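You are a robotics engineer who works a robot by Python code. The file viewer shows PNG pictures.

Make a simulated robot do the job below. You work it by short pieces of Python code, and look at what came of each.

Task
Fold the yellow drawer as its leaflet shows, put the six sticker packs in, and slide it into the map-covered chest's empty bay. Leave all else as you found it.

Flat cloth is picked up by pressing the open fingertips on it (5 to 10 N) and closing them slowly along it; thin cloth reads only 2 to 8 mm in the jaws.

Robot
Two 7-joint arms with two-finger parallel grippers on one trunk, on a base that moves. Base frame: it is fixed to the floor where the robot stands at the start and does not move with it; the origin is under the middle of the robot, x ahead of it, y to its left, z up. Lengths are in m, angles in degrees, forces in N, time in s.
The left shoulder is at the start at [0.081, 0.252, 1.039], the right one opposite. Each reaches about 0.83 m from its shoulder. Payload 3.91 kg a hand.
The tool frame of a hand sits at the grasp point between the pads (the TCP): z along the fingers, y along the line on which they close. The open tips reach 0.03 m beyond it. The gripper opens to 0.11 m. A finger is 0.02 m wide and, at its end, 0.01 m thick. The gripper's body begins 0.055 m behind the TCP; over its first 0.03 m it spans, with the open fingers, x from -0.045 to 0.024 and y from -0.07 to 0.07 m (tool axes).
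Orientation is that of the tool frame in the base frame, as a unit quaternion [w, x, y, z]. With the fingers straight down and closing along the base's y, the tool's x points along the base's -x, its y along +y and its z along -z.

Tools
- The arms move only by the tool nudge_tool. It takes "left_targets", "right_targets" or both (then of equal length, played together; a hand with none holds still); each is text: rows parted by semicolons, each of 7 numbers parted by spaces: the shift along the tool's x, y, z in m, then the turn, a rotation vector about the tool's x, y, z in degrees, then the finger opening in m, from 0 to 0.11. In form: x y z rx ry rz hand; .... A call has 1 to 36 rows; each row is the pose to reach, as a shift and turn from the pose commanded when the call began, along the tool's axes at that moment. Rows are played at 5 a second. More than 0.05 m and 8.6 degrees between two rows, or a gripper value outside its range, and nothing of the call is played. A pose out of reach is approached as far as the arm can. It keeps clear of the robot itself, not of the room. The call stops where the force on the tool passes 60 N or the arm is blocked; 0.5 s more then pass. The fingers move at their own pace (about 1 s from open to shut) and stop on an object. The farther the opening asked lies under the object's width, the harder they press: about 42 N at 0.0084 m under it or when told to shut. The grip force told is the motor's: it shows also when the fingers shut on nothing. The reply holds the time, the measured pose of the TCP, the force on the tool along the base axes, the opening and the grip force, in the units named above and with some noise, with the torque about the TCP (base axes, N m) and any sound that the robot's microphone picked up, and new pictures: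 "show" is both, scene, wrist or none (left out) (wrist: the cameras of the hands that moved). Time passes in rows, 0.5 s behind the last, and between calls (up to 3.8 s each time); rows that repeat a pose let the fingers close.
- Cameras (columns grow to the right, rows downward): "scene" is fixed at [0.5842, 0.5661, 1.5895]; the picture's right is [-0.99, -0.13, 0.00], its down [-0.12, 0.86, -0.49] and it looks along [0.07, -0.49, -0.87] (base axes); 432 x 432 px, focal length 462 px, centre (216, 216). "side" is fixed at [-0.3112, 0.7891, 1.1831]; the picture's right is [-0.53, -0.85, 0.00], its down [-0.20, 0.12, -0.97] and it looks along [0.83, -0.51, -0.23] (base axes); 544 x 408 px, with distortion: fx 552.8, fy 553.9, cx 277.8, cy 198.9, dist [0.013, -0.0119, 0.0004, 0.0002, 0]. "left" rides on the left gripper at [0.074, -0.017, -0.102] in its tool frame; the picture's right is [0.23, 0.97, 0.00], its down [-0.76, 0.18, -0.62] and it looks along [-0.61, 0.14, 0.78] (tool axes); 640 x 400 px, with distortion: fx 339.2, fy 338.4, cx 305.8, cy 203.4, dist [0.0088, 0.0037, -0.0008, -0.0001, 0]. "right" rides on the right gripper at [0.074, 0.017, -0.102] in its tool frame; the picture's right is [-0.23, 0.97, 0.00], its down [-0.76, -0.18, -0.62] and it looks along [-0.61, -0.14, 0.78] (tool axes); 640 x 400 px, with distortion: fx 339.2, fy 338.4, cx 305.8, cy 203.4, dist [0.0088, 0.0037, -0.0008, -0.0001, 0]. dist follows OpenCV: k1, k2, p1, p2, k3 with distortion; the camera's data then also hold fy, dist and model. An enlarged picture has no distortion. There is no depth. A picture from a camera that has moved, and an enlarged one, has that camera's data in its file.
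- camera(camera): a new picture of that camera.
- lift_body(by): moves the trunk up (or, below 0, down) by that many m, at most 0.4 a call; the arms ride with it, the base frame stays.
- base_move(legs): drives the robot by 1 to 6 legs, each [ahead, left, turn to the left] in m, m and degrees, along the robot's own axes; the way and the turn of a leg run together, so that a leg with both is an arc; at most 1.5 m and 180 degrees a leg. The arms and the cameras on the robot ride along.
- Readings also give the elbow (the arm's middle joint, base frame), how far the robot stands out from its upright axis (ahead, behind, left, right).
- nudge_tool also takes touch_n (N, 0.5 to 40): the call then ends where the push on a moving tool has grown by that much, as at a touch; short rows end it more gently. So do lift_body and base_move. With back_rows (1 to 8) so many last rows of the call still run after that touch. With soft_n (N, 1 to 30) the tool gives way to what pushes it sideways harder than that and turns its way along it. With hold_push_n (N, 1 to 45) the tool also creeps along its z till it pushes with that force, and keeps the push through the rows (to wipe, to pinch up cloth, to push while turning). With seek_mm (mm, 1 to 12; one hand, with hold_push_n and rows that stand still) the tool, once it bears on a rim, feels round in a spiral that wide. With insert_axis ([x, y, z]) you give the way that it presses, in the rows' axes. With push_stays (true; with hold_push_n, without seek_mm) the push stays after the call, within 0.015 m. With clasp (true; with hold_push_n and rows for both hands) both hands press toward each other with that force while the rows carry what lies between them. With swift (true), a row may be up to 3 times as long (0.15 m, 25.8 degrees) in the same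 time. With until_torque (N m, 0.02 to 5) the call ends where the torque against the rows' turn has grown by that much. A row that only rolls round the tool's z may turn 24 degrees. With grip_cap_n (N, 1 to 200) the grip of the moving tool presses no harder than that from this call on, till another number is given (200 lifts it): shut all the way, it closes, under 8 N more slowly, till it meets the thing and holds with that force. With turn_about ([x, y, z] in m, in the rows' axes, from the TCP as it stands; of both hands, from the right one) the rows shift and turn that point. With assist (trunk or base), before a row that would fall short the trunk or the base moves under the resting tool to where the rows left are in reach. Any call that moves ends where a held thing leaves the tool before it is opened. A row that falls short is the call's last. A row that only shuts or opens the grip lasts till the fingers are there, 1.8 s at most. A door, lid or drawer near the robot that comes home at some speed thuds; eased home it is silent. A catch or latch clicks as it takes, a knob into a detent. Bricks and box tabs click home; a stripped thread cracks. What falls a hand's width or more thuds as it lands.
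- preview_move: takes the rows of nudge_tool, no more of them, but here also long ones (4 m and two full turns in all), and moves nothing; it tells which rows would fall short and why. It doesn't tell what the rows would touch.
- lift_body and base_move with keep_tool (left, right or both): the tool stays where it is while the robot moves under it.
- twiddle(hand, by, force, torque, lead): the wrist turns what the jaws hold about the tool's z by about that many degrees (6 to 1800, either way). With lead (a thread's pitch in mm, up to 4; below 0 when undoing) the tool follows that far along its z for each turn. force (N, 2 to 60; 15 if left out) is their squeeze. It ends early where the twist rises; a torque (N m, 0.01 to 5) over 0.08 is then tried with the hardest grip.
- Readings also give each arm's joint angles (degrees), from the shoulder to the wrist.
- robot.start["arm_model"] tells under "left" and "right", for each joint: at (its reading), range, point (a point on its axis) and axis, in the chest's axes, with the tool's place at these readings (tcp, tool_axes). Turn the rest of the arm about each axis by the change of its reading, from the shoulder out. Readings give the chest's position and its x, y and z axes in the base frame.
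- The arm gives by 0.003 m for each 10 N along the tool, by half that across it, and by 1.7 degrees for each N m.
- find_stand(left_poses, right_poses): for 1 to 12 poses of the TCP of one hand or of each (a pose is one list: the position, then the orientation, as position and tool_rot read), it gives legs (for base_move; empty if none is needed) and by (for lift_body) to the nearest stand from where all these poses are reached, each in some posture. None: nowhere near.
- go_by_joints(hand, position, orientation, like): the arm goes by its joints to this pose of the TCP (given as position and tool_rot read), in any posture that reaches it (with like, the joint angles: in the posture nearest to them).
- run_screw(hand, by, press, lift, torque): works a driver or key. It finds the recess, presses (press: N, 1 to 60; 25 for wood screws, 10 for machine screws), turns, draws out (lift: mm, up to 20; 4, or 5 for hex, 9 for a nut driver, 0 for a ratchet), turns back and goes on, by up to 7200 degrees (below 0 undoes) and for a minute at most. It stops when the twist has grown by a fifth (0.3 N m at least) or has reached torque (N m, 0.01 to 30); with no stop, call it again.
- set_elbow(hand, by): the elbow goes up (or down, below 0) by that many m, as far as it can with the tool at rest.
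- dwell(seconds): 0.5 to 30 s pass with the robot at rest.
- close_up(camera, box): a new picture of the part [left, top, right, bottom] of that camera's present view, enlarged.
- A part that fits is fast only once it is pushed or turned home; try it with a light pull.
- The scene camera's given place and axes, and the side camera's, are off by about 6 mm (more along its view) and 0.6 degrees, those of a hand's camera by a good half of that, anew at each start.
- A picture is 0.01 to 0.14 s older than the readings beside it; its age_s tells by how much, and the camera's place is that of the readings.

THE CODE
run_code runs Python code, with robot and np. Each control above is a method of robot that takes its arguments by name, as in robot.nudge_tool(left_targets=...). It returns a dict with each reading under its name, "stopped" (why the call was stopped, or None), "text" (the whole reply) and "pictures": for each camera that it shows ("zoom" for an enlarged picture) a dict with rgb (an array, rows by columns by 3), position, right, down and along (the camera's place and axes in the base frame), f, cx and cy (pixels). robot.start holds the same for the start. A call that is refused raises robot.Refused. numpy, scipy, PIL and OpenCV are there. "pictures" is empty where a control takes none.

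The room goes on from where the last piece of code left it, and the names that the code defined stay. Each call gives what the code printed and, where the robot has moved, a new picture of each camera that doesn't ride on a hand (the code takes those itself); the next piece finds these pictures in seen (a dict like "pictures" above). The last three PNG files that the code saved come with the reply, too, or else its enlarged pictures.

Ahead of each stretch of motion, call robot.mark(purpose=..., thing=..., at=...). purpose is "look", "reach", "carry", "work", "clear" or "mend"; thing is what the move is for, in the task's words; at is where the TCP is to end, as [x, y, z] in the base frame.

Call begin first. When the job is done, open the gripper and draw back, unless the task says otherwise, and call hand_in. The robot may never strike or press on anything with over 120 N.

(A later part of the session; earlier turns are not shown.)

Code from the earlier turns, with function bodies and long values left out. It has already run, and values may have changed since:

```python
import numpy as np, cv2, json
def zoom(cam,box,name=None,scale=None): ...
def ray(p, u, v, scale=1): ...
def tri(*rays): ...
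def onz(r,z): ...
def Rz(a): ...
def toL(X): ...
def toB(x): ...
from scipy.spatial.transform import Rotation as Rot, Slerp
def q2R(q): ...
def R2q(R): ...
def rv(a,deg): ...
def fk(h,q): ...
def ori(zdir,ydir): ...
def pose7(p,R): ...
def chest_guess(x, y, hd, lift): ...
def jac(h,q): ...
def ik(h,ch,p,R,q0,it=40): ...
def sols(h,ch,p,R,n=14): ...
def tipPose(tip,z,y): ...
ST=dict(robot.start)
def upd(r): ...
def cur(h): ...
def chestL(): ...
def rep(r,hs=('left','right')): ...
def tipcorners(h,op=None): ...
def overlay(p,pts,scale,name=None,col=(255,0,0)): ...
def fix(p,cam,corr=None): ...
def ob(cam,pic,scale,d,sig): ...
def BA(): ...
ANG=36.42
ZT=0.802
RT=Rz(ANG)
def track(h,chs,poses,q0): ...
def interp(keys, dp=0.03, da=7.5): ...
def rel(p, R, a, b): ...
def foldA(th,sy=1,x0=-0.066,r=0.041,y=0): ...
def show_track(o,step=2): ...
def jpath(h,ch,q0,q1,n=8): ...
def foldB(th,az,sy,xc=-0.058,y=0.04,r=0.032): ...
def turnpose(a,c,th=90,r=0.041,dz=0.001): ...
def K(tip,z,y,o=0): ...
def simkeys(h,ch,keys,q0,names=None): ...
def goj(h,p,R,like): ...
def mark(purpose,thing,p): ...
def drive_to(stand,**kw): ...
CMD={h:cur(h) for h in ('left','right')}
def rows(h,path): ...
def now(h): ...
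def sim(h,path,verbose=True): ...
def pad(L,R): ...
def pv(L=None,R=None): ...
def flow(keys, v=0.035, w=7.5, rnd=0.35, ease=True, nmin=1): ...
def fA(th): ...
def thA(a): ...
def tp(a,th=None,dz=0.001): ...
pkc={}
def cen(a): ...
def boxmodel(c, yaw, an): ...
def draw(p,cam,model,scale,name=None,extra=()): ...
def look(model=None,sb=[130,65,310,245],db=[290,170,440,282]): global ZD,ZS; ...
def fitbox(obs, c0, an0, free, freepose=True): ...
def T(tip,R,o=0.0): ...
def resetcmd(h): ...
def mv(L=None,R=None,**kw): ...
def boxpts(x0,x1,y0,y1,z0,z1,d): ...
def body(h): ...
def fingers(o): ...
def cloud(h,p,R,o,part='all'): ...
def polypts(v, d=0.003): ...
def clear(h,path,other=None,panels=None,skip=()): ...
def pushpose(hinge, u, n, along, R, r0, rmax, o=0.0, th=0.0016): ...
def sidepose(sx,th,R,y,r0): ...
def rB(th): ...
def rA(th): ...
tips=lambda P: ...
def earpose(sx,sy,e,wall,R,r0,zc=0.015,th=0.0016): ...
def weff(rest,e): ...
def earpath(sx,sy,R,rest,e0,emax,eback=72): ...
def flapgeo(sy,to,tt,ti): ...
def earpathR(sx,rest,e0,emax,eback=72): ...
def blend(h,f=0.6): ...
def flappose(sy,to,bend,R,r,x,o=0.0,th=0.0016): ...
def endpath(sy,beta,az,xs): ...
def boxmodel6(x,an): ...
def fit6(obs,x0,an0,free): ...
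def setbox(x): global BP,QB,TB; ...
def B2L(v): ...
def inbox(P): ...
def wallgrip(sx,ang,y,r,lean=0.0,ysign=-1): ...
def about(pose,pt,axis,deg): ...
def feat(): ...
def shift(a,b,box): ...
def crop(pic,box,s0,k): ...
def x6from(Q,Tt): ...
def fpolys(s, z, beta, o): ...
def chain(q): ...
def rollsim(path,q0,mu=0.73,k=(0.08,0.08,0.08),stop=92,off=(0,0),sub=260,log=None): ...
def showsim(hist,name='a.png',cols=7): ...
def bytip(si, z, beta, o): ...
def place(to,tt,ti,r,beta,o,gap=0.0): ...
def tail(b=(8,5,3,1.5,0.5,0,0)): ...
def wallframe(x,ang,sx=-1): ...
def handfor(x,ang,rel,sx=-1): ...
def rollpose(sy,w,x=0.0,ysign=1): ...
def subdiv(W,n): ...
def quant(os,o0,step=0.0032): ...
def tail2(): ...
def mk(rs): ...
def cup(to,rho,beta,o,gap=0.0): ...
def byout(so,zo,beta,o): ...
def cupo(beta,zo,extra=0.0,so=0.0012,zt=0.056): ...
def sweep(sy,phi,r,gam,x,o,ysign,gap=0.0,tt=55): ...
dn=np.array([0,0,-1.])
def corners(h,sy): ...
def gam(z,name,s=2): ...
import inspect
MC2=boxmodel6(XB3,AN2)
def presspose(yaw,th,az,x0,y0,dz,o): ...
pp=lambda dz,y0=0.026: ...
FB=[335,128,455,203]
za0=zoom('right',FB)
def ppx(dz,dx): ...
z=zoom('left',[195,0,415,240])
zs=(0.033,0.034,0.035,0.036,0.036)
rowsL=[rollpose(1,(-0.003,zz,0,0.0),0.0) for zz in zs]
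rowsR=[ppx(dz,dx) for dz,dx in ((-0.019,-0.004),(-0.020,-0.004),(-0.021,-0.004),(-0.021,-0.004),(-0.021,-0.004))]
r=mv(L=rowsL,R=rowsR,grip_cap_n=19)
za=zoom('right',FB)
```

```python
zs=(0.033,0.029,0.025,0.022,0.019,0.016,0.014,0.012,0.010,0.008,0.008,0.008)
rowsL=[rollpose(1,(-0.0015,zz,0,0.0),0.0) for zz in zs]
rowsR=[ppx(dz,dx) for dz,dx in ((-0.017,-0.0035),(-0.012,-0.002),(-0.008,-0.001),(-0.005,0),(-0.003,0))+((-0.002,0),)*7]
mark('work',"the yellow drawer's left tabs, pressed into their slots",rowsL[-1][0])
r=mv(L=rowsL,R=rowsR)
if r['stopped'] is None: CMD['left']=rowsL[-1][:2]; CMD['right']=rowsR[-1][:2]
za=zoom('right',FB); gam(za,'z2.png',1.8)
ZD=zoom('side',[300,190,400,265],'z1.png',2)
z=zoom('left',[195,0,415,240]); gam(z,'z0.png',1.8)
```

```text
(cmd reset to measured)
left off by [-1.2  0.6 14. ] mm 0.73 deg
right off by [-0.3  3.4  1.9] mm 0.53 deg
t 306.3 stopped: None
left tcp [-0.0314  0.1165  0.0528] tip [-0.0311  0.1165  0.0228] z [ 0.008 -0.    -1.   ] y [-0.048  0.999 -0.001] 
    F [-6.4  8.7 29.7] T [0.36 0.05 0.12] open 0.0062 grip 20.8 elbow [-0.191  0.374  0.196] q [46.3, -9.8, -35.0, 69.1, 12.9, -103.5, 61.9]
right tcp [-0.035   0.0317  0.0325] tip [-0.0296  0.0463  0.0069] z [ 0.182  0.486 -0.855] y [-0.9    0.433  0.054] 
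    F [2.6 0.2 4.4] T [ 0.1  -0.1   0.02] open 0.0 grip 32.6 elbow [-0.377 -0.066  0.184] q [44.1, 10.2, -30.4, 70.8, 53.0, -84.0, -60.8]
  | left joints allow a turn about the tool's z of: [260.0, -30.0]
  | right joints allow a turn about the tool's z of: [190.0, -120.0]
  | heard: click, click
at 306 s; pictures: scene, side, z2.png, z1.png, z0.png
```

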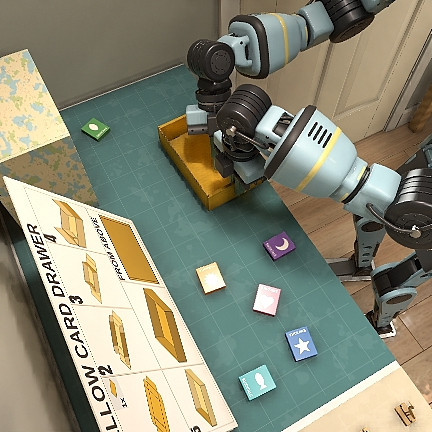

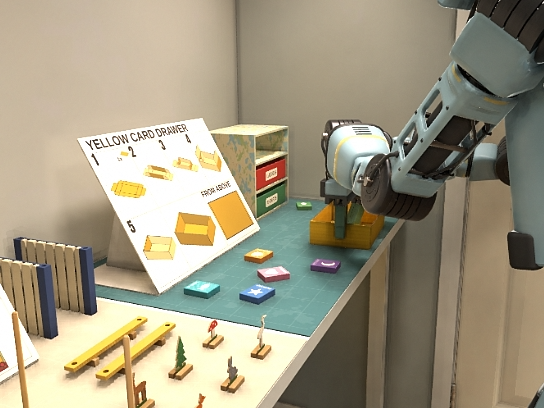

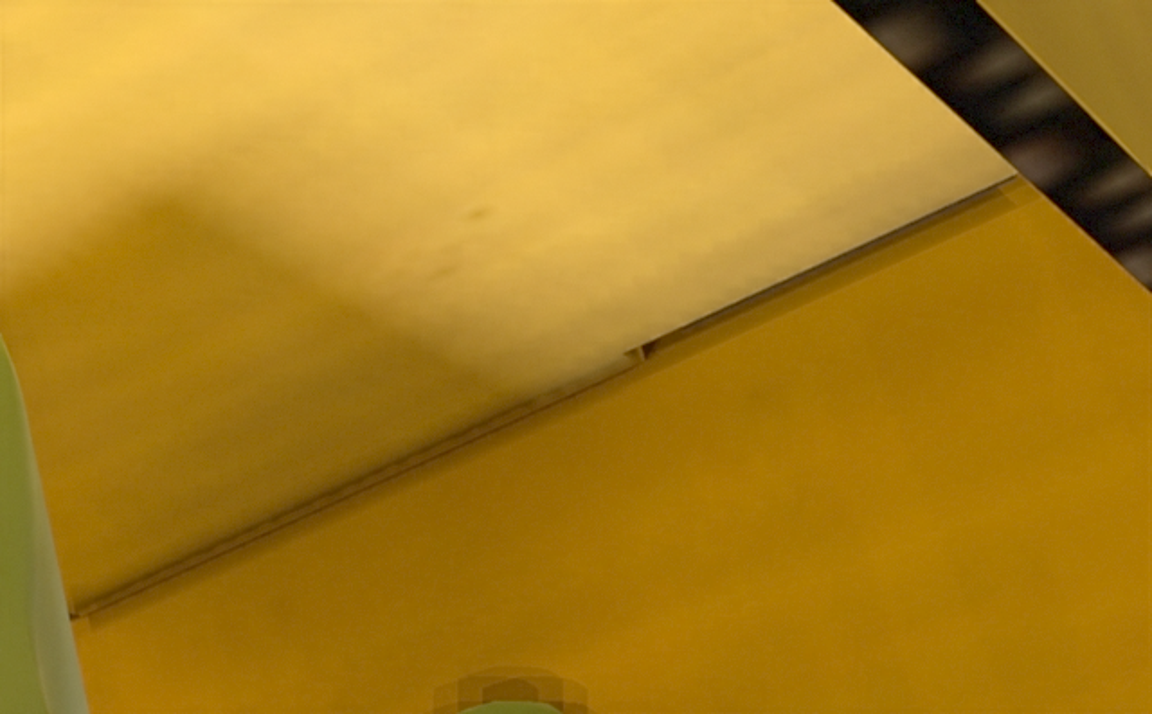

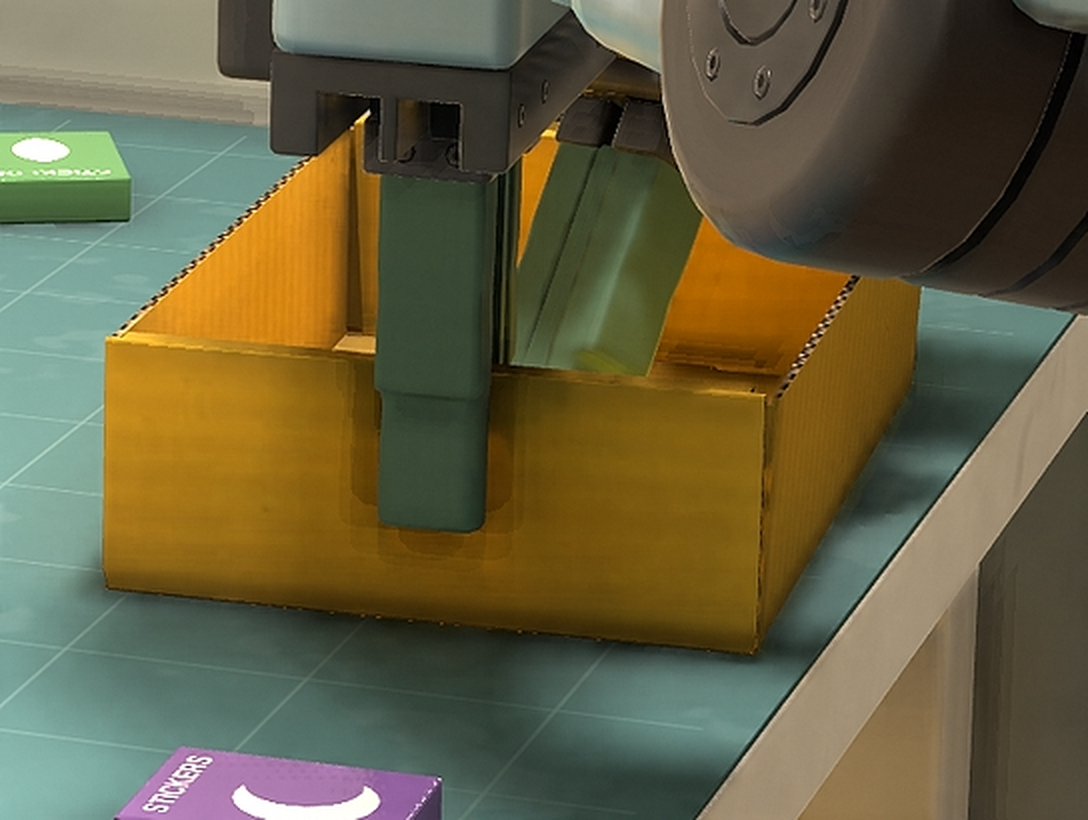

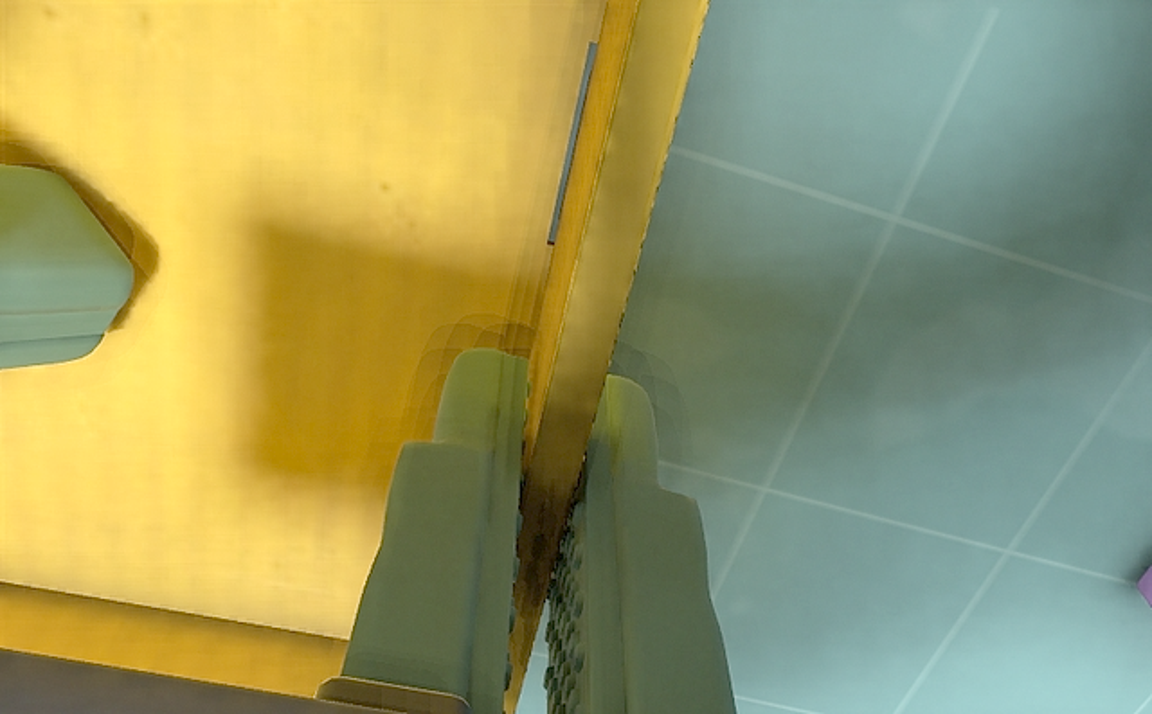

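```python
rowsL=[rollpose(1,(-0.0008,zz,0,o),0.0) for zz,o in ((0.006,0),(0.0045,0),(0.0045,0),(0.008,0),(0.012,0),(0.016,0),(0.016,0.02))]
mark('work',"the yellow drawer's left tabs, pressed home",rowsL[-1][0])
r=mv(L=rowsL)
za=zoom('right',FB); gam(za,'z2.png',1.8)
ZD=zoom('side',[300,190,400,265],'z1.png',2)
z=zoom('left',[195,0,415,240]); gam(z,'z0.png',1.8)
```

```text
left off by [ 0.1 -0.3 -0.7] mm 0.62 deg
t 308.8 stopped: None
left tcp [-0.0302  0.1162  0.0461] tip [-0.0302  0.1159  0.0161] z [ 0.001 -0.011 -1.   ] y [-0.039  0.999 -0.011] 
    F [-0.   0.3  0.5] T [ 0.01  0.02 -0.03] open 0.0203 grip 0.1 elbow [-0.192  0.378  0.196] q [45.7, -9.4, -34.7, 69.2, 13.3, -102.7, 61.1]
  | left joints allow a turn about the tool's z of: [260.0, -30.0]
at 309 s; pictures: scene, side, z2.png, z1.png, z0.png
```

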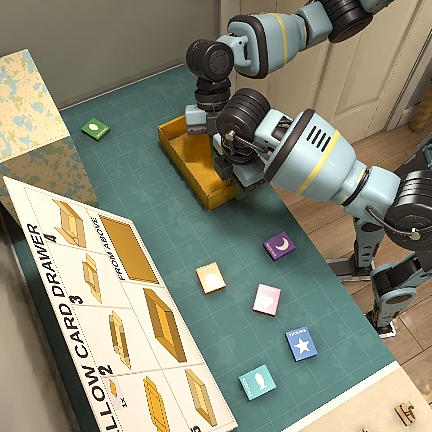

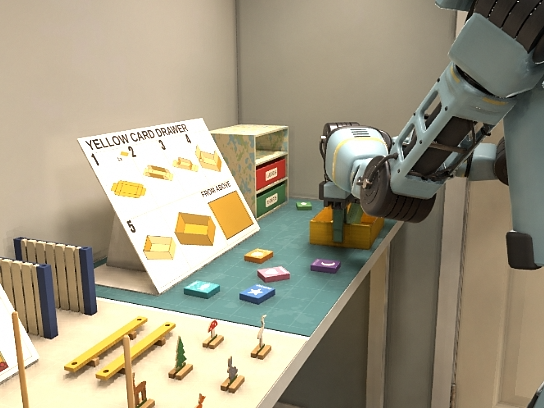

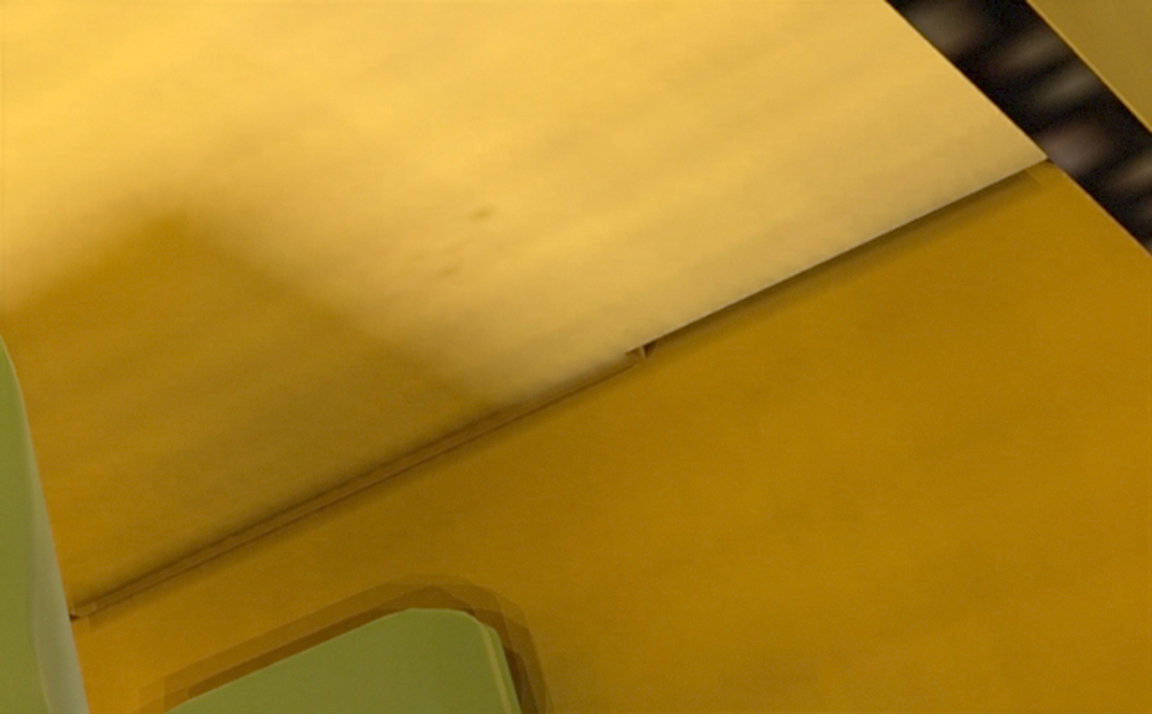

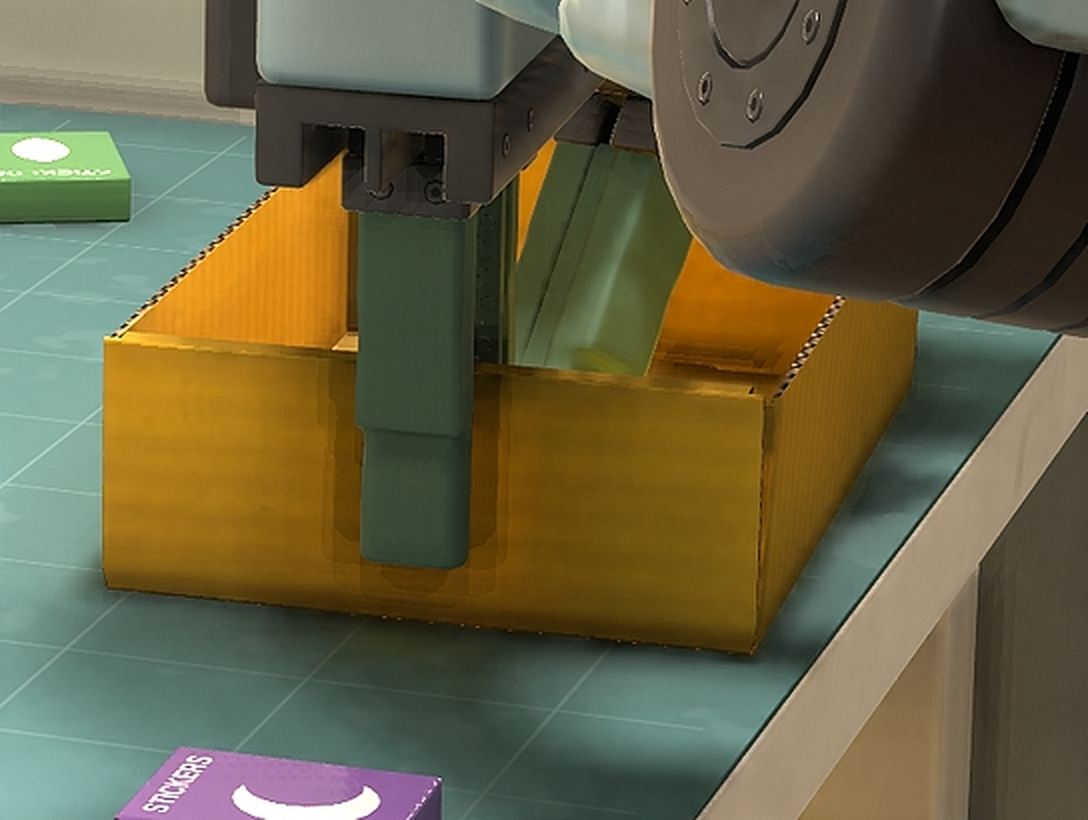

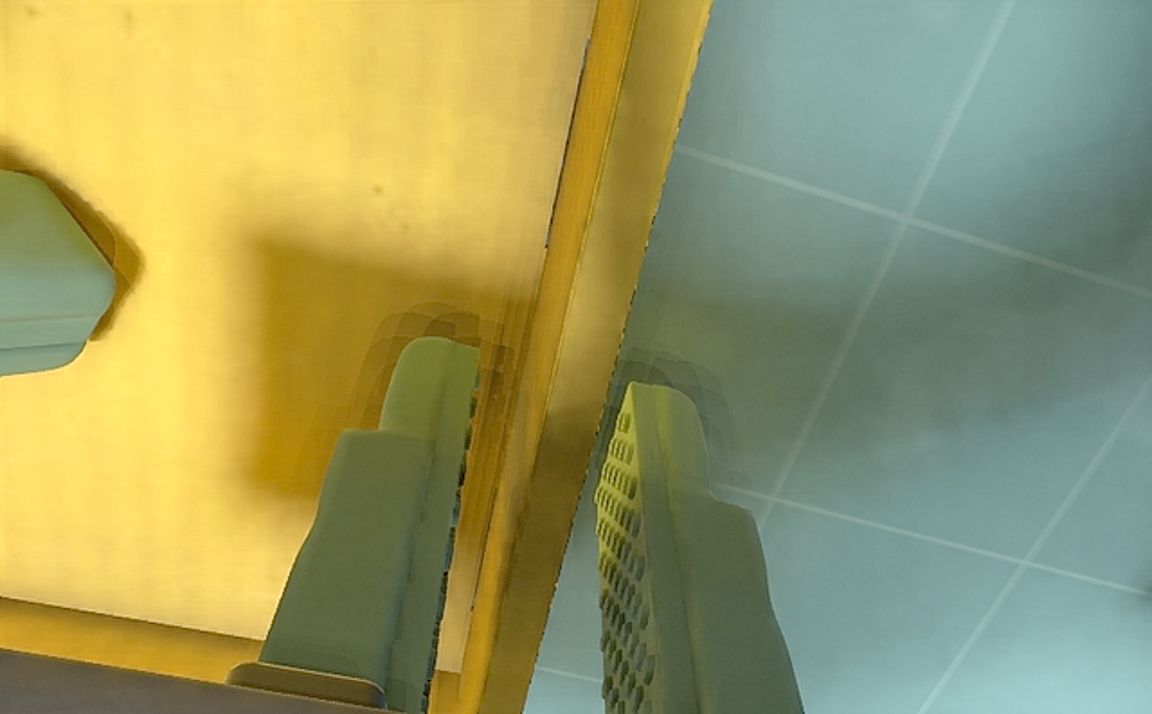

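```python
import types
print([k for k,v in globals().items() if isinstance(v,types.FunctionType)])
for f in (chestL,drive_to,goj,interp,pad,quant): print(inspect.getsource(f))
zc1=zoom('scene',[0,30,130,230],'z0.png',2.2)
zc2=zoom('side',[200,118,330,215],'z1.png',2)
```

```text
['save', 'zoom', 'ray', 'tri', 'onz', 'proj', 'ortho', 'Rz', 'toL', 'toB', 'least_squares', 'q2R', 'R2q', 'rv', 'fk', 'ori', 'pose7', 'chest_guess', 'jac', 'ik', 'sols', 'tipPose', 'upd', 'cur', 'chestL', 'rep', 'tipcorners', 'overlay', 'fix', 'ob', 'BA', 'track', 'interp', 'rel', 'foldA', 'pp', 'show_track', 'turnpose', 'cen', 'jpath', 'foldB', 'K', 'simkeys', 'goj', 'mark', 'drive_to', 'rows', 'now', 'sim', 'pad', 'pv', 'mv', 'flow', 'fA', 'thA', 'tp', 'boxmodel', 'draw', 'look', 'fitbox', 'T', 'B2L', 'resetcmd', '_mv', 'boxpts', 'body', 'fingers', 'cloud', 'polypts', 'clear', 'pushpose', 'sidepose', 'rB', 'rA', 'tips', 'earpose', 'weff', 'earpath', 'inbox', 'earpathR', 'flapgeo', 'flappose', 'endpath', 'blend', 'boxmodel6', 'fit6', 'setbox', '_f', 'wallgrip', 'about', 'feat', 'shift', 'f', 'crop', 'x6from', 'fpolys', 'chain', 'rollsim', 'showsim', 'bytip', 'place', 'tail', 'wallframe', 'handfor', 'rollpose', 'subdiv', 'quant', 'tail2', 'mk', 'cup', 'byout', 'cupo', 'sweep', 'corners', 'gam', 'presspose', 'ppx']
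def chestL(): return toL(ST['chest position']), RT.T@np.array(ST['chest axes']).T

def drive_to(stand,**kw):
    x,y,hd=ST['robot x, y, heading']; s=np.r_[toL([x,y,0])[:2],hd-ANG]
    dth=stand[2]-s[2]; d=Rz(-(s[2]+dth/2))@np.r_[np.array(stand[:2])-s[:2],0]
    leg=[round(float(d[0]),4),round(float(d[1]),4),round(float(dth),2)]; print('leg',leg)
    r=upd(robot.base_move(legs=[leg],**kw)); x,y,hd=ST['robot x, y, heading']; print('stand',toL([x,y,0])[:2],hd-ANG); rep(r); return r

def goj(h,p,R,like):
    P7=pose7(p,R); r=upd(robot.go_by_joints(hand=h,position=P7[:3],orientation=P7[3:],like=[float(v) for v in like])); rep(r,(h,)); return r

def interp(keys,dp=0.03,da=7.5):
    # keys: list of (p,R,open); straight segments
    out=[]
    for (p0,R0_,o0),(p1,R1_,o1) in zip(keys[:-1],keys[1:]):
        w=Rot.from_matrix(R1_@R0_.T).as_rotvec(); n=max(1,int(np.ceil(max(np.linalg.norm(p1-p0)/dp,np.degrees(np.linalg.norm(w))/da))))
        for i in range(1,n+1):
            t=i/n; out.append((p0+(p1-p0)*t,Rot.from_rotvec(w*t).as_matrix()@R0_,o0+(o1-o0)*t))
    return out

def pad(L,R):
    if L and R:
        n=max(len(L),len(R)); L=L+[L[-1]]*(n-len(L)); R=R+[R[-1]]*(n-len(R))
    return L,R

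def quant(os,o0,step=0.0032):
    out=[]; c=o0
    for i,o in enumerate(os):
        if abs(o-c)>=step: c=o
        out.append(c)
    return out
at 309 s; pictures: z0.png, z1.png
```

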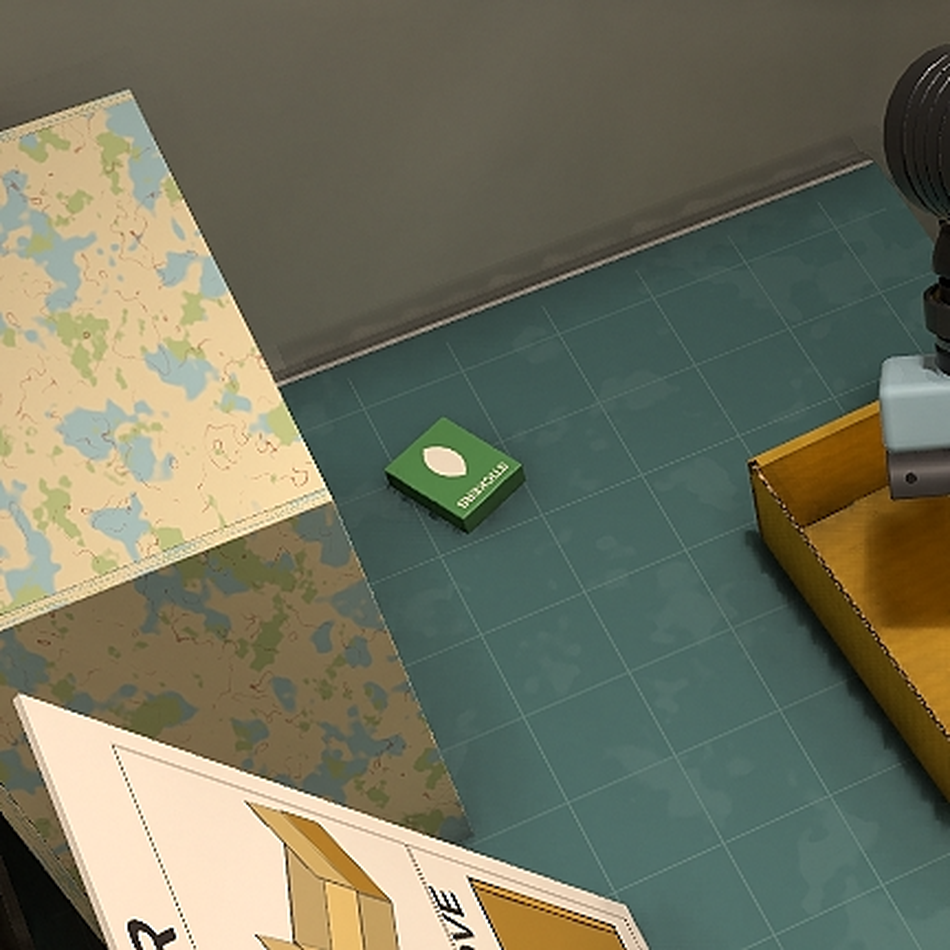

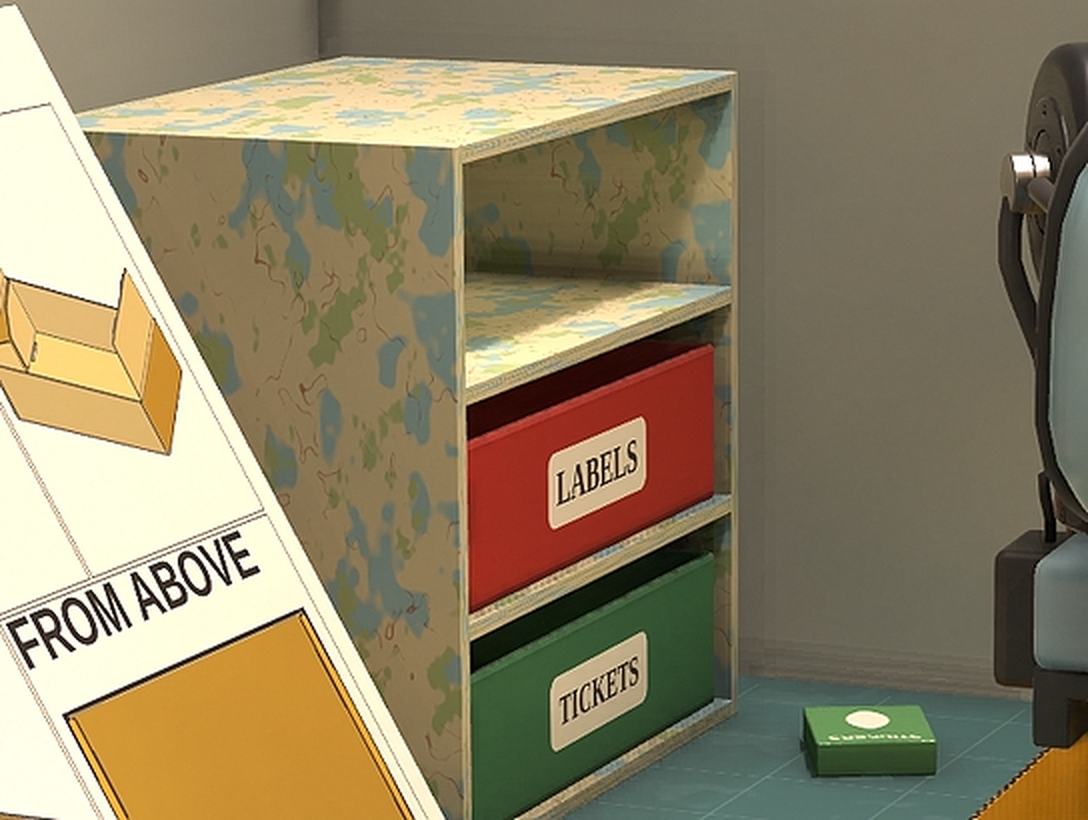

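```python
qa=fix(zc1,'scene'); qb=fix(zc2,'side')
ra=lambda u,v: ray(qa,u,v,2.2); rb=lambda u,v: ray(qb,u,v,2)
TLc,e1=tri(ra(332,501),rb(457,149)); TRc,e2=tri(ra(131,90),rb(738,71)); print('top left',toL(TLc),e1,'top right',toL(TRc),e2)
print('bottom left (scene)',toL(onz(ra(472,836),ZT-0.0004)),'bottom right (side)',toL(onz(rb(738,711),ZT-0.0004)))
TLl,TRl=toL(TLc),toL(TRc); ey=(TLl-TRl); ey[2]=0; W=np.linalg.norm(ey); ey/=W; ex=np.array([ey[1],-ey[0],0]); print('W',W,'yaw',np.degrees(np.arctan2(ex[1],ex[0])))
def onplane(r,p0,n):
    o=toL(r[0]); d=RT.T@r[1]; return o+d*((p0-o)@n)/(d@n)
for nm,uv in dict(bayTL=(465,164),bayTR=(731,91),bayBL=(467,391),bayBR=(731,287),shelfLowL=(467,405),shelfLowR=(731,304),bay2BL=(469,627),bay2BR=(731,496),botR=(738,711)).items():
    P_=onplane(rb(*uv),TLl,ex); print(nm,P_.round(4),'along',round((P_-TRl)@ey,4))
print('back right top',toL(onz(rb(345,57),TRc[2])))
print('green',[toL(onz(ra(*uv),ZT+0.011)).round(4) for uv in ((443,418),(524,464),(467,517),(386,471))])
print('leaflet TR',toL(tri(ra(19,694),rb(17,5))[0]),tri(ra(19,694),rb(17,5))[1],'BR',toL(onz(ra(628,904),ZT+0.003)))
s_=robot.camera(camera='scene')['pictures']['scene']; s2_=robot.camera(camera='side')['pictures']['side']
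qs=fix(s_,'scene'); qd=fix(s2_,'side')
print('leaflet BL',toL(tri(ray(qs,472,853,2),ray(qd,318,587,2))[0]),'TL',toL(onz(ray(qd,156,277,2),ZT+0.26)),'BR',toL(tri(ray(qs,262,441,2),ray(qd,520,460,2))[0]))
```

```text
top left [0.2226 0.0063 0.2198] [0.00033966950406106244, 0.00033966950406121466] top right [ 0.2208 -0.2176  0.221 ] [4.603386461039081e-06, 4.603386461328914e-06]
bottom left (scene) [ 0.2237  0.0057 -0.0004] bottom right (side) [ 0.221  -0.2193 -0.0004]
W 0.22388925872669377 yaw -0.45818731826917447
bayTL [0.2226 0.0001 0.2149] along 0.2178
bayTR [ 0.2209 -0.2113  0.215 ] along 0.0063
bayBL [0.2226 0.0006 0.1475] along 0.2182
bayBR [ 0.2209 -0.2116  0.1489] along 0.0061
shelfLowL [0.2226 0.0007 0.1433] along 0.2184
shelfLowR [ 0.2209 -0.2116  0.1431] along 0.006
bay2BL [0.2226 0.0012 0.0758] along 0.2188
bay2BR [ 0.2209 -0.2118  0.0769] along 0.0058
botR [ 0.2208 -0.2187 -0.0002] along -0.0011
back right top [ 0.3647 -0.2129  0.221 ]
green [array([ 0.1509, -0.2058,  0.011 ]), array([ 0.1284, -0.1619,  0.011 ]), array([ 0.163 , -0.1455,  0.011 ]), array([ 0.1856, -0.1886,  0.011 ])]
leaflet TR [0.3303 0.0709 0.2638] [6.239460380575561e-05, 6.239460380582625e-05] BR [0.1795 0.0696 0.003 ]
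leaflet BL [0.1867 0.4884 0.004 ] TL [0.3584 0.4613 0.26  ] BR [0.1824 0.0687 0.002 ]
at 309 s; pictures: none, as the robot has not moved
```

```python
def standnow():
    x,y,hd=ST['robot x, y, heading']; return np.r_[toL([x,y,0])[:2],hd-ANG]
def chest_at(st):
    s=standnow(); p,R=chestL(); M=Rz(st[2]-s[2]); return M@(p-[s[0],s[1],0])+[st[0],st[1],0], M@R
def vert(yaw,lean=0.0):
    # closing axis = local y turned by yaw; lean about the closing axis
    R=ori(dn,[-np.sin(np.radians(yaw)),np.cos(np.radians(yaw)),0]); return R@Rot.from_euler('y',lean,degrees=True).as_matrix()
PK={}
for k,c in pkc.items():
    e1=(c[1]-c[0]+c[2]-c[3])/2; e2=(c[3]-c[0]+c[2]-c[1])/2
    lo,sh=(e1,e2) if np.linalg.norm(e1)>np.linalg.norm(e2) else (e2,e1)
    a1=np.degrees(np.arctan2(lo[1],lo[0])); a2=np.degrees(np.arctan2(sh[1],sh[0]))-90
    a=a1+(((a2-a1)+90)%180-90)/2; PK[k]=(c.mean(0),(a+90)%180-90); print(k,PK[k][0].round(4),round(PK[k][1],1),np.linalg.norm(lo).round(4),np.linalg.norm(sh).round(4))
print(standnow(),chestL()[0])
def best(h,ch,tip,R):
    p=T(tip,R)[0]; q0=np.array(ST[h+'_joint angles'],float); out=None
    for q7 in (60,-20,-100):
        q0[6]=q7*(1 if h=='left' else -1); q,e,P=ik(h,ch,p,R,q0,60)
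        if out is None or e<out[1]-1e-4: out=(q,e,P)
        if e<5e-4: break
    return out
for st in [tuple(standnow()),(-0.38,0.25,-10),(-0.38,0.22,0),(-0.36,0.22,-10),(-0.40,0.2,5),(-0.35,0.2,-20)]:
    ch=chest_at(st); print('STAND',np.round(st,3))
    tests=[('left','purple',PK['purple'][0],vert(0)),('left','purple hi',PK['purple'][0]+[0,0,0.07],vert(0)),('left','teal',PK['teal'][0],vert(0)),('left','blue',PK['blue'][0],vert(-102)),
      ('left','slot far right',B2L([0.028,-0.056,0.004]),vert(2)),('left','slot near right',B2L([-0.028,-0.056,0.004]),vert(2)),('left','slot far mid',B2L([0.028,0,0.004]),vert(2)),('left','near left hi',B2L([-0.028,0.056,0.07]),vert(2)),
      ('right','green',PK['green'][0],vert(PK['green'][1])),('right','slot far right hi',B2L([0.028,-0.056,0.07]),vert(2)),('right','B',B2L([-0.066,0,0.02]),vert(92)),('right','B hi',[-0.05,-0.02,0.18],vert(90)),('right','bay',[0.2,-0.106,0.175],vert(90))]
    for h,nm,tip,R in tests:
        q,e,P=best(h,ch,np.array(tip,float),R); print('   %-5s %-18s err %.3f q4 %4.0f q6 %4.0f q7 %4.0f elbow'%(h,nm,e,q[3],q[5],q[6]),P[3].round(2))
```

```text
green [ 0.1574 -0.1755  0.0107] -63.4 0.0492 0.039
purple [-0.0412  0.2576  0.0107] 1.4 0.0489 0.0387
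orange [0.103  0.2521 0.0107] 82.2 0.049 0.0396
pink [0.0353 0.3366 0.0107] 45.3 0.0499 0.0397
blue [0.0255 0.431  0.0107] 78.7 0.0493 0.0383
teal [0.1229 0.4487 0.0107] -4.1 0.0484 0.0387
[ -0.4682   0.2933 -22.12  ] [-0.4736  0.2953  0.4492]
STAND [ -0.468   0.293 -22.12 ]
   left  purple             err 0.000 q4   98 q6 -112 q7   55 elbow [-0.22  0.5   0.14]
   left  purple hi          err 0.000 q4  105 q6 -114 q7   74 elbow [-0.14  0.53  0.2 ]
   left  teal               err 0.000 q4   78 q6 -101 q7   30 elbow [-0.15  0.59  0.2 ]
   left  blue               err 0.000 q4  102 q6  -93 q7  -44 elbow [-0.16  0.68  0.23]
   left  slot far right     err 0.047 q4   19 q6  -64 q7   69 elbow [-0.17  0.27  0.33]
   left  slot near right    err 0.037 q4   25 q6  -72 q7   76 elbow [-0.17  0.27  0.33]
   left  slot far mid       err 0.012 q4   15 q6  -70 q7   64 elbow [-0.17  0.27  0.33]
   left  near left hi       err 0.000 q4   68 q6 -109 q7   65 elbow [-0.2   0.34  0.22]
   right green              err 0.128 q4   27 q6  -81 q7   54 elbow [-0.24 -0.02  0.36]
   right slot far right hi  err 0.000 q4   61 q6 -103 q7    2 elbow [-0.3  -0.05  0.25]
   right B                  err 0.000 q4   88 q6 -101 q7  -67 elbow [-0.38 -0.1   0.2 ]
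   right B hi               err 0.000 q4   87 q6 -115 q7  -64 elbow [-0.32 -0.12  0.29]
   right bay                err 0.116 q4   31 q6  -90 q7  -89 elbow [-0.22 -0.    0.43]
STAND [ -0.38   0.25 -10.  ]
   left  purple             err 0.000 q4  108 q6 -115 q7   55 elbow [-0.22  0.49  0.13]
   left  purple hi          err 0.000 q4  115 q6 -115 q7   80 elbow [-0.11  0.54  0.19]
   left  teal               err 0.000 q4   90 q6 -105 q7   30 elbow [-0.15  0.59  0.18]
   left  blue               err 0.000 q4  111 q6  -96 q7  -44 elbow [-0.16  0.68  0.22]
   left  slot far right     err 0.063 q4   37 q6  -71 q7   84 elbow [-0.1   0.3   0.29]
   left  slot near right    err 0.063 q4   44 q6  -75 q7   92 elbow [-0.12  0.3   0.27]
   left  slot far mid       err 0.000 q4   42 q6  -85 q7   74 elbow [-0.11  0.3   0.27]
   left  near left hi       err 0.000 q4   82 q6 -115 q7   67 elbow [-0.18  0.33  0.19]
   right green              err 0.000 q4   33 q6  -87 q7   50 elbow [-0.14 -0.1   0.28]
   right slot far right hi  err 0.000 q4  104 q6 -115 q7   24 elbow [-0.26 -0.15  0.18]
   right B                  err 0.000 q4  119 q6 -106 q7  -49 elbow [-0.32 -0.18  0.18]
   right B hi               err 0.000 q4  122 q6 -114 q7  -35 elbow [-0.24 -0.24  0.28]
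   right bay                err 0.000 q4   41 q6 -100 q7  -85 elbow [-0.11 -0.11  0.36]
STAND [-0.38  0.22  0.  ]
   left  purple             err 0.000 q4  103 q6 -113 q7   48 elbow [-0.24  0.47  0.13]
   left  purple hi          err 0.000 q4  110 q6 -115 q7   71 elbow [-0.15  0.52  0.19]
   left  teal               err 0.000 q4   78 q6 -102 q7   23 elbow [-0.16  0.56  0.19]
   left  blue               err 0.000 q4  102 q6  -96 q7  -53 elbow [-0.19  0.65  0.22]
   left  slot far right     err 0.106 q4   41 q6  -82 q7   79 elbow [-0.1   0.32  0.31]
   left  slot near right    err 0.103 q4   50 q6  -88 q7   84 elbow [-0.11  0.31  0.29]
   left  slot far mid       err 0.033 q4   45 q6  -74 q7   79 elbow [-0.13  0.31  0.27]
   left  near left hi       err 0.000 q4   80 q6 -114 q7   61 elbow [-0.21  0.32  0.19]
   right green              err 0.000 q4   60 q6  -99 q7   56 elbow [-0.15 -0.13  0.21]
   right slot far right hi  err 0.000 q4  114 q6 -114 q7   35 elbow [-0.24 -0.2   0.18]
   right B                  err 0.000 q4  126 q6 -106 q7  -39 elbow [-0.29 -0.21  0.18]
   right B hi               err 0.000 q4  131 q6 -114 q7  -24 elbow [-0.19 -0.27  0.29]
   right bay                err 0.000 q4   65 q6 -109 q7  -73 elbow [-0.09 -0.17  0.32]
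STAND [ -0.36   0.22 -10.  ]
   left  purple             err 0.000 q4  114 q6 -115 q7   57 elbow [-0.21  0.5   0.13]
   left  purple hi          err 0.000 q4  122 q6 -114 q7   83 elbow [-0.1   0.54  0.19]
   left  teal               err 0.000 q4   95 q6 -105 q7   30 elbow [-0.15  0.59  0.17]
   left  blue               err 0.000 q4  115 q6  -93 q7  -44 elbow [-0.16  0.68  0.23]
   left  slot far right     err 0.020 q4   43 q6  -74 q7   84 elbow [-0.09  0.27  0.29]
   left  slot near right    err 0.005 q4   53 q6  -81 q7   90 elbow [-0.09  0.27  0.28]
   left  slot far mid       err 0.000 q4   60 q6  -98 q7   63 elbow [-0.15  0.29  0.21]
   left  near left hi       err 0.000 q4   91 q6 -113 q7   84 elbow [-0.11  0.36  0.19]
   right green              err 0.000 q4   50 q6  -95 q7   54 elbow [-0.15 -0.12  0.23]
   right slot far right hi  err 0.000 q4  109 q6 -114 q7   32 elbow [-0.25 -0.19  0.19]
   right B                  err 0.000 q4  122 q6 -108 q7  -45 elbow [-0.31 -0.19  0.17]
   right B hi               err 0.000 q4  126 q6 -114 q7  -27 elbow [-0.21 -0.26  0.29]
   right bay                err 0.000 q4   55 q6 -105 q7  -77 elbow [-0.1  -0.15  0.33]
STAND [-0.4  0.2  5. ]
   left  purple             err 0.000 q4   97 q6 -112 q7   43 elbow [-0.26  0.45  0.14]
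   left  purple hi          err 0.000 q4  104 q6 -114 q7   63 elbow [-0.19  0.51  0.2 ]
   left  teal               err 0.000 q4   65 q6  -97 q7   17 elbow [-0.18  0.53  0.22]
   left  blue               err 0.000 q4   93 q6  -95 q7  -61 elbow [-0.22  0.62  0.22]
   left  slot far right     err 0.115 q4   41 q6  -73 q7   80 elbow [-0.16  0.32  0.27]
   left  slot near right    err 0.104 q4   49 q6  -86 q7   81 elbow [-0.14  0.32  0.3 ]
   left  slot far mid       err 0.055 q4   45 q6  -83 q7   69 elbow [-0.13  0.32  0.31]
   left  near left hi       err 0.000 q4   76 q6 -112 q7   59 elbow [-0.22  0.32  0.2 ]
   right green              err 0.000 q4   63 q6 -100 q7   58 elbow [-0.15 -0.14  0.21]
   right slot far right hi  err 0.000 q4  114 q6 -114 q7   38 elbow [-0.23 -0.21  0.19]
   right B                  err 0.000 q4  126 q6 -106 q7  -36 elbow [-0.28 -0.23  0.18]
   right B hi               err 0.000 q4  131 q6 -115 q7  -21 elbow [-0.18 -0.27  0.28]
   right bay                err 0.000 q4   66 q6 -109 q7  -71 elbow [-0.09 -0.18  0.31]
STAND [ -0.35   0.2  -20.  ]
   left  purple             err 0.000 q4  125 q6 -114 q7   66 elbow [-0.17  0.52  0.13]
   left  purple hi          err 0.000 q4  133 q6 -115 q7   89 elbow [-0.07  0.55  0.19]
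   left  teal               err 0.000 q4  106 q6 -103 q7   34 elbow [-0.14  0.61  0.18]
   left  blue               err 0.000 q4  125 q6  -83 q7  -37 elbow [-0.12  0.7   0.29]
   left  slot far right     err 0.000 q4   62 q6 -100 q7   68 elbow [-0.12  0.24  0.2 ]
   left  slot near right    err 0.000 q4   70 q6 -103 q7   73 elbow [-0.16  0.25  0.18]
   left  slot far mid       err 0.000 q4   79 q6 -106 q7   67 elbow [-0.13  0.29  0.17]
   left  near left hi       err 0.000 q4  105 q6 -115 q7   95 elbow [-0.06  0.36  0.18]
   right green              err 0.000 q4   31 q6  -86 q7   53 elbow [-0.14 -0.12  0.28]
   right slot far right hi  err 0.000 q4  101 q6 -114 q7   29 elbow [-0.26 -0.17  0.19]
   right B                  err 0.000 q4  115 q6 -110 q7  -49 elbow [-0.32 -0.18  0.16]
   right B hi               err 0.000 q4  119 q6 -113 q7  -30 elbow [-0.22 -0.26  0.29]
   right bay                err 0.000 q4   35 q6  -98 q7  -83 elbow [-0.11 -0.12  0.37]
at 309 s; pictures: none, as the robot has not moved
```

```python
W_=[(-0.0008,0.030),(-0.0008,0.050),(0.0,0.061),(0.007,0.063),(0.0115,0.059),(0.0115,0.054),(0.0115,0.050),(0.0115,0.046),(0.0115,0.043),(0.0115,0.043),(0.0115,0.043)]
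rowsL=[rollpose(1,(s,zz,0,0.02),0.0) for s,zz in W_]
mark('work',"the top of the yellow drawer's left end wall",rowsL[-1][0])
r=mv(L=rowsL)
if r['stopped'] is None: CMD['left']=rowsL[-1][:2]
za=zoom('right',FB); gam(za,'z2.png',1.8)
ZD=zoom('side',[300,190,400,265],'z1.png',2)
```

```text
(cmd reset to measured)
left off by [-1. -1.  9.] mm 1.4 deg
t 311.1 stopped: None
left tcp [-0.0317  0.1279  0.0828] tip [-0.0314  0.1272  0.0528] z [ 0.007 -0.023 -1.   ] y [-0.037  0.999 -0.023] 
    F [ 0.2  3.2 23.9] T [-0.21  0.05  0.05] open 0.0203 grip 0.0 elbow [-0.189  0.386  0.192] q [45.9, -7.5, -34.3, 76.8, 15.2, -108.8, 62.1]
  | left joints allow a turn about the tool's z of: [260.0, -30.0]
at 311 s; pictures: scene, side, z2.png, z1.png
```

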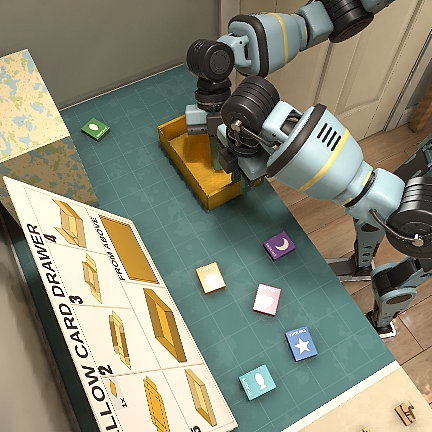

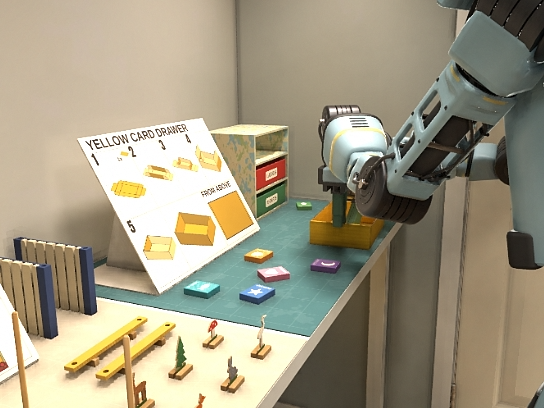

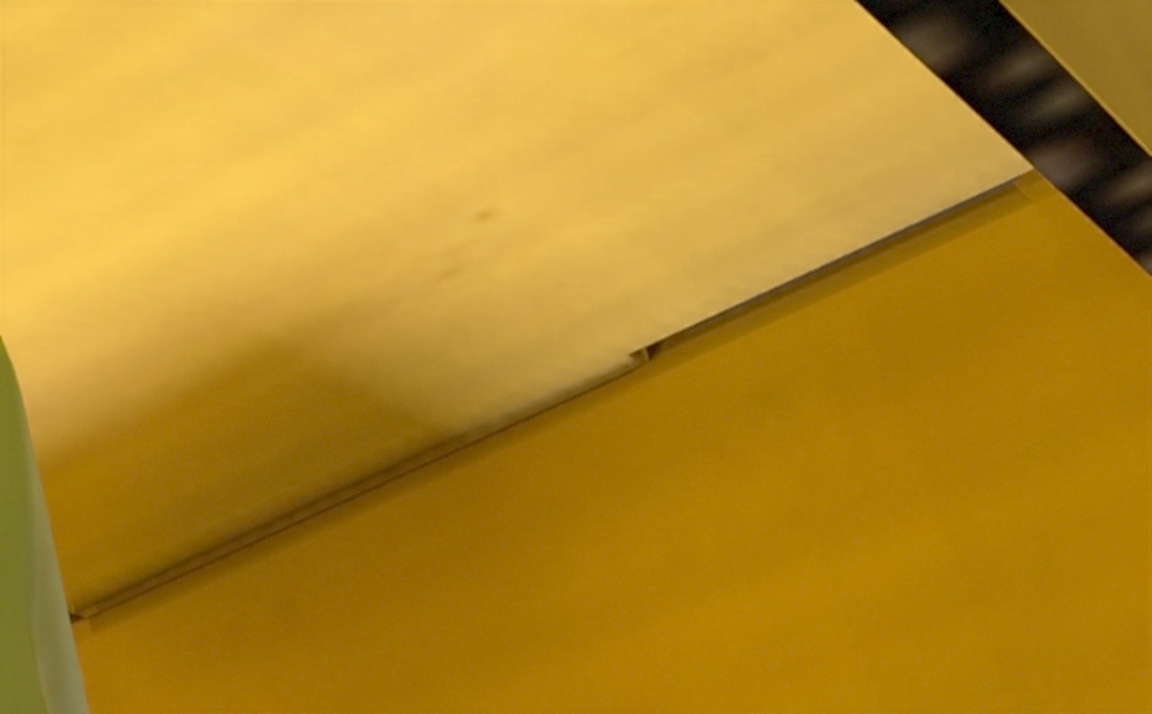

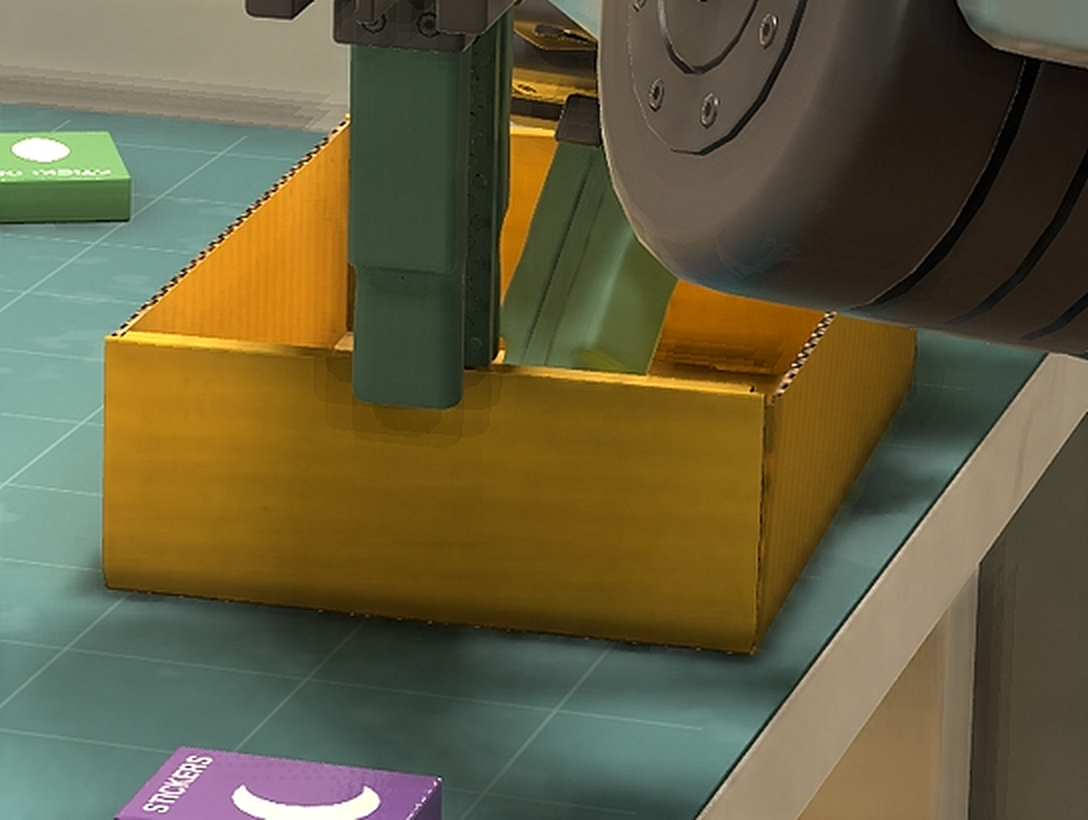

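```python
d=robot.camera(camera='left')['pictures']['left']
draw(d,'left',{**pkc,'A':MC2['A'],'tl':MC2['tl'],'base':MC2['base']},2,'z0.png')
s_=zoom('scene',[170,210,350,410]); draw(s_,'scene',pkc,2.2,'z1.png')
LEAN=-12
def grasp(k,side,lean=LEAN):
    c,a=PK[k]; yaw=a if side=='short' else (a-90 if a>0 else a+90); return c*[1,1,0]+[0,0,0.0034], yaw, (0.039 if side=='short' else 0.049)
def steps(P,o0):
    return [(p,R,o) for (p,R,_),o in zip(P,quant([x[2] for x in P[:-1]],o0)+[P[-1][2]])]
def setopen(P,sched):
    # sched: list of (first row, opening)
    out=[]
    for i,(p,R,_) in enumerate(P): out.append((p,R,[o for j,o in sched if j<=i][-1]))
    return out
g,yaw,w=grasp('purple','short'); Rg=vert(yaw,LEAN); p0,R0,_=now('left'); t0=p0+0.03*R0[:,2]
PL=flow([now('left'),T(t0+[0,0,0.026],R0),T([-0.037,0.195,0.066],vert(2,-7)),T(g+[-0.002,-0.004,0.035],Rg),T(g,Rg)],v=0.03)
PL=setopen(PL,[(0,0.02),(2,w+0.016)])
p0,R0,_=now('right'); t0=p0+0.03*R0[:,2]
PARK=T([-0.03,-0.165,0.085],vert(0,-20))
PR=flow([now('right'),T(t0+[-0.004,-0.012,0.03],R0),T(t0+[0,-0.07,0.07],Rz(-12)@R0),T([-0.03,-0.11,0.088],vert(25,-22)),PARK],v=0.03)
PR=setopen(PR,[(0,0.0)])
print(len(PL),len(PR)); pv(L=PL,R=PR); clear('left',PL[1:],panels=MC2); clear('right',PR,panels=MC2,other=PL[0])
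```

```text
8 12
sim left 12 rows; end q [  28.   11.  -37.  103.   10. -104.   62.] maxerr 0.0002 elbow y min 0.383 wrist y min 0.129 end elbow [-0.23  0.52  0.14]
sim right 12 rows; end q [ 46.  19. -18.  82.  30. -91.  -6.] maxerr 0.0002 elbow y min -0.117 wrist y min -0.165 end elbow [-0.4  -0.12  0.21]
preview: every row is in reach
clearance {'hand': 0.029, 'table': 0.001, 'Al': 0.008, 'Bl': 0.007, 'ol': 0.0, 'tl': 0.001, 'il': 0.001}
clearance {'hand': 0.03, 'table': 0.004, 'wall': 0.035, 'base': 0.003, 'B': 0.015, 'Br': 0.017, 'or': 0.014, 'tr': 0.014, 'ir': 0.017}
at 311 s; pictures: scene, side, z0.png, z1.png
```

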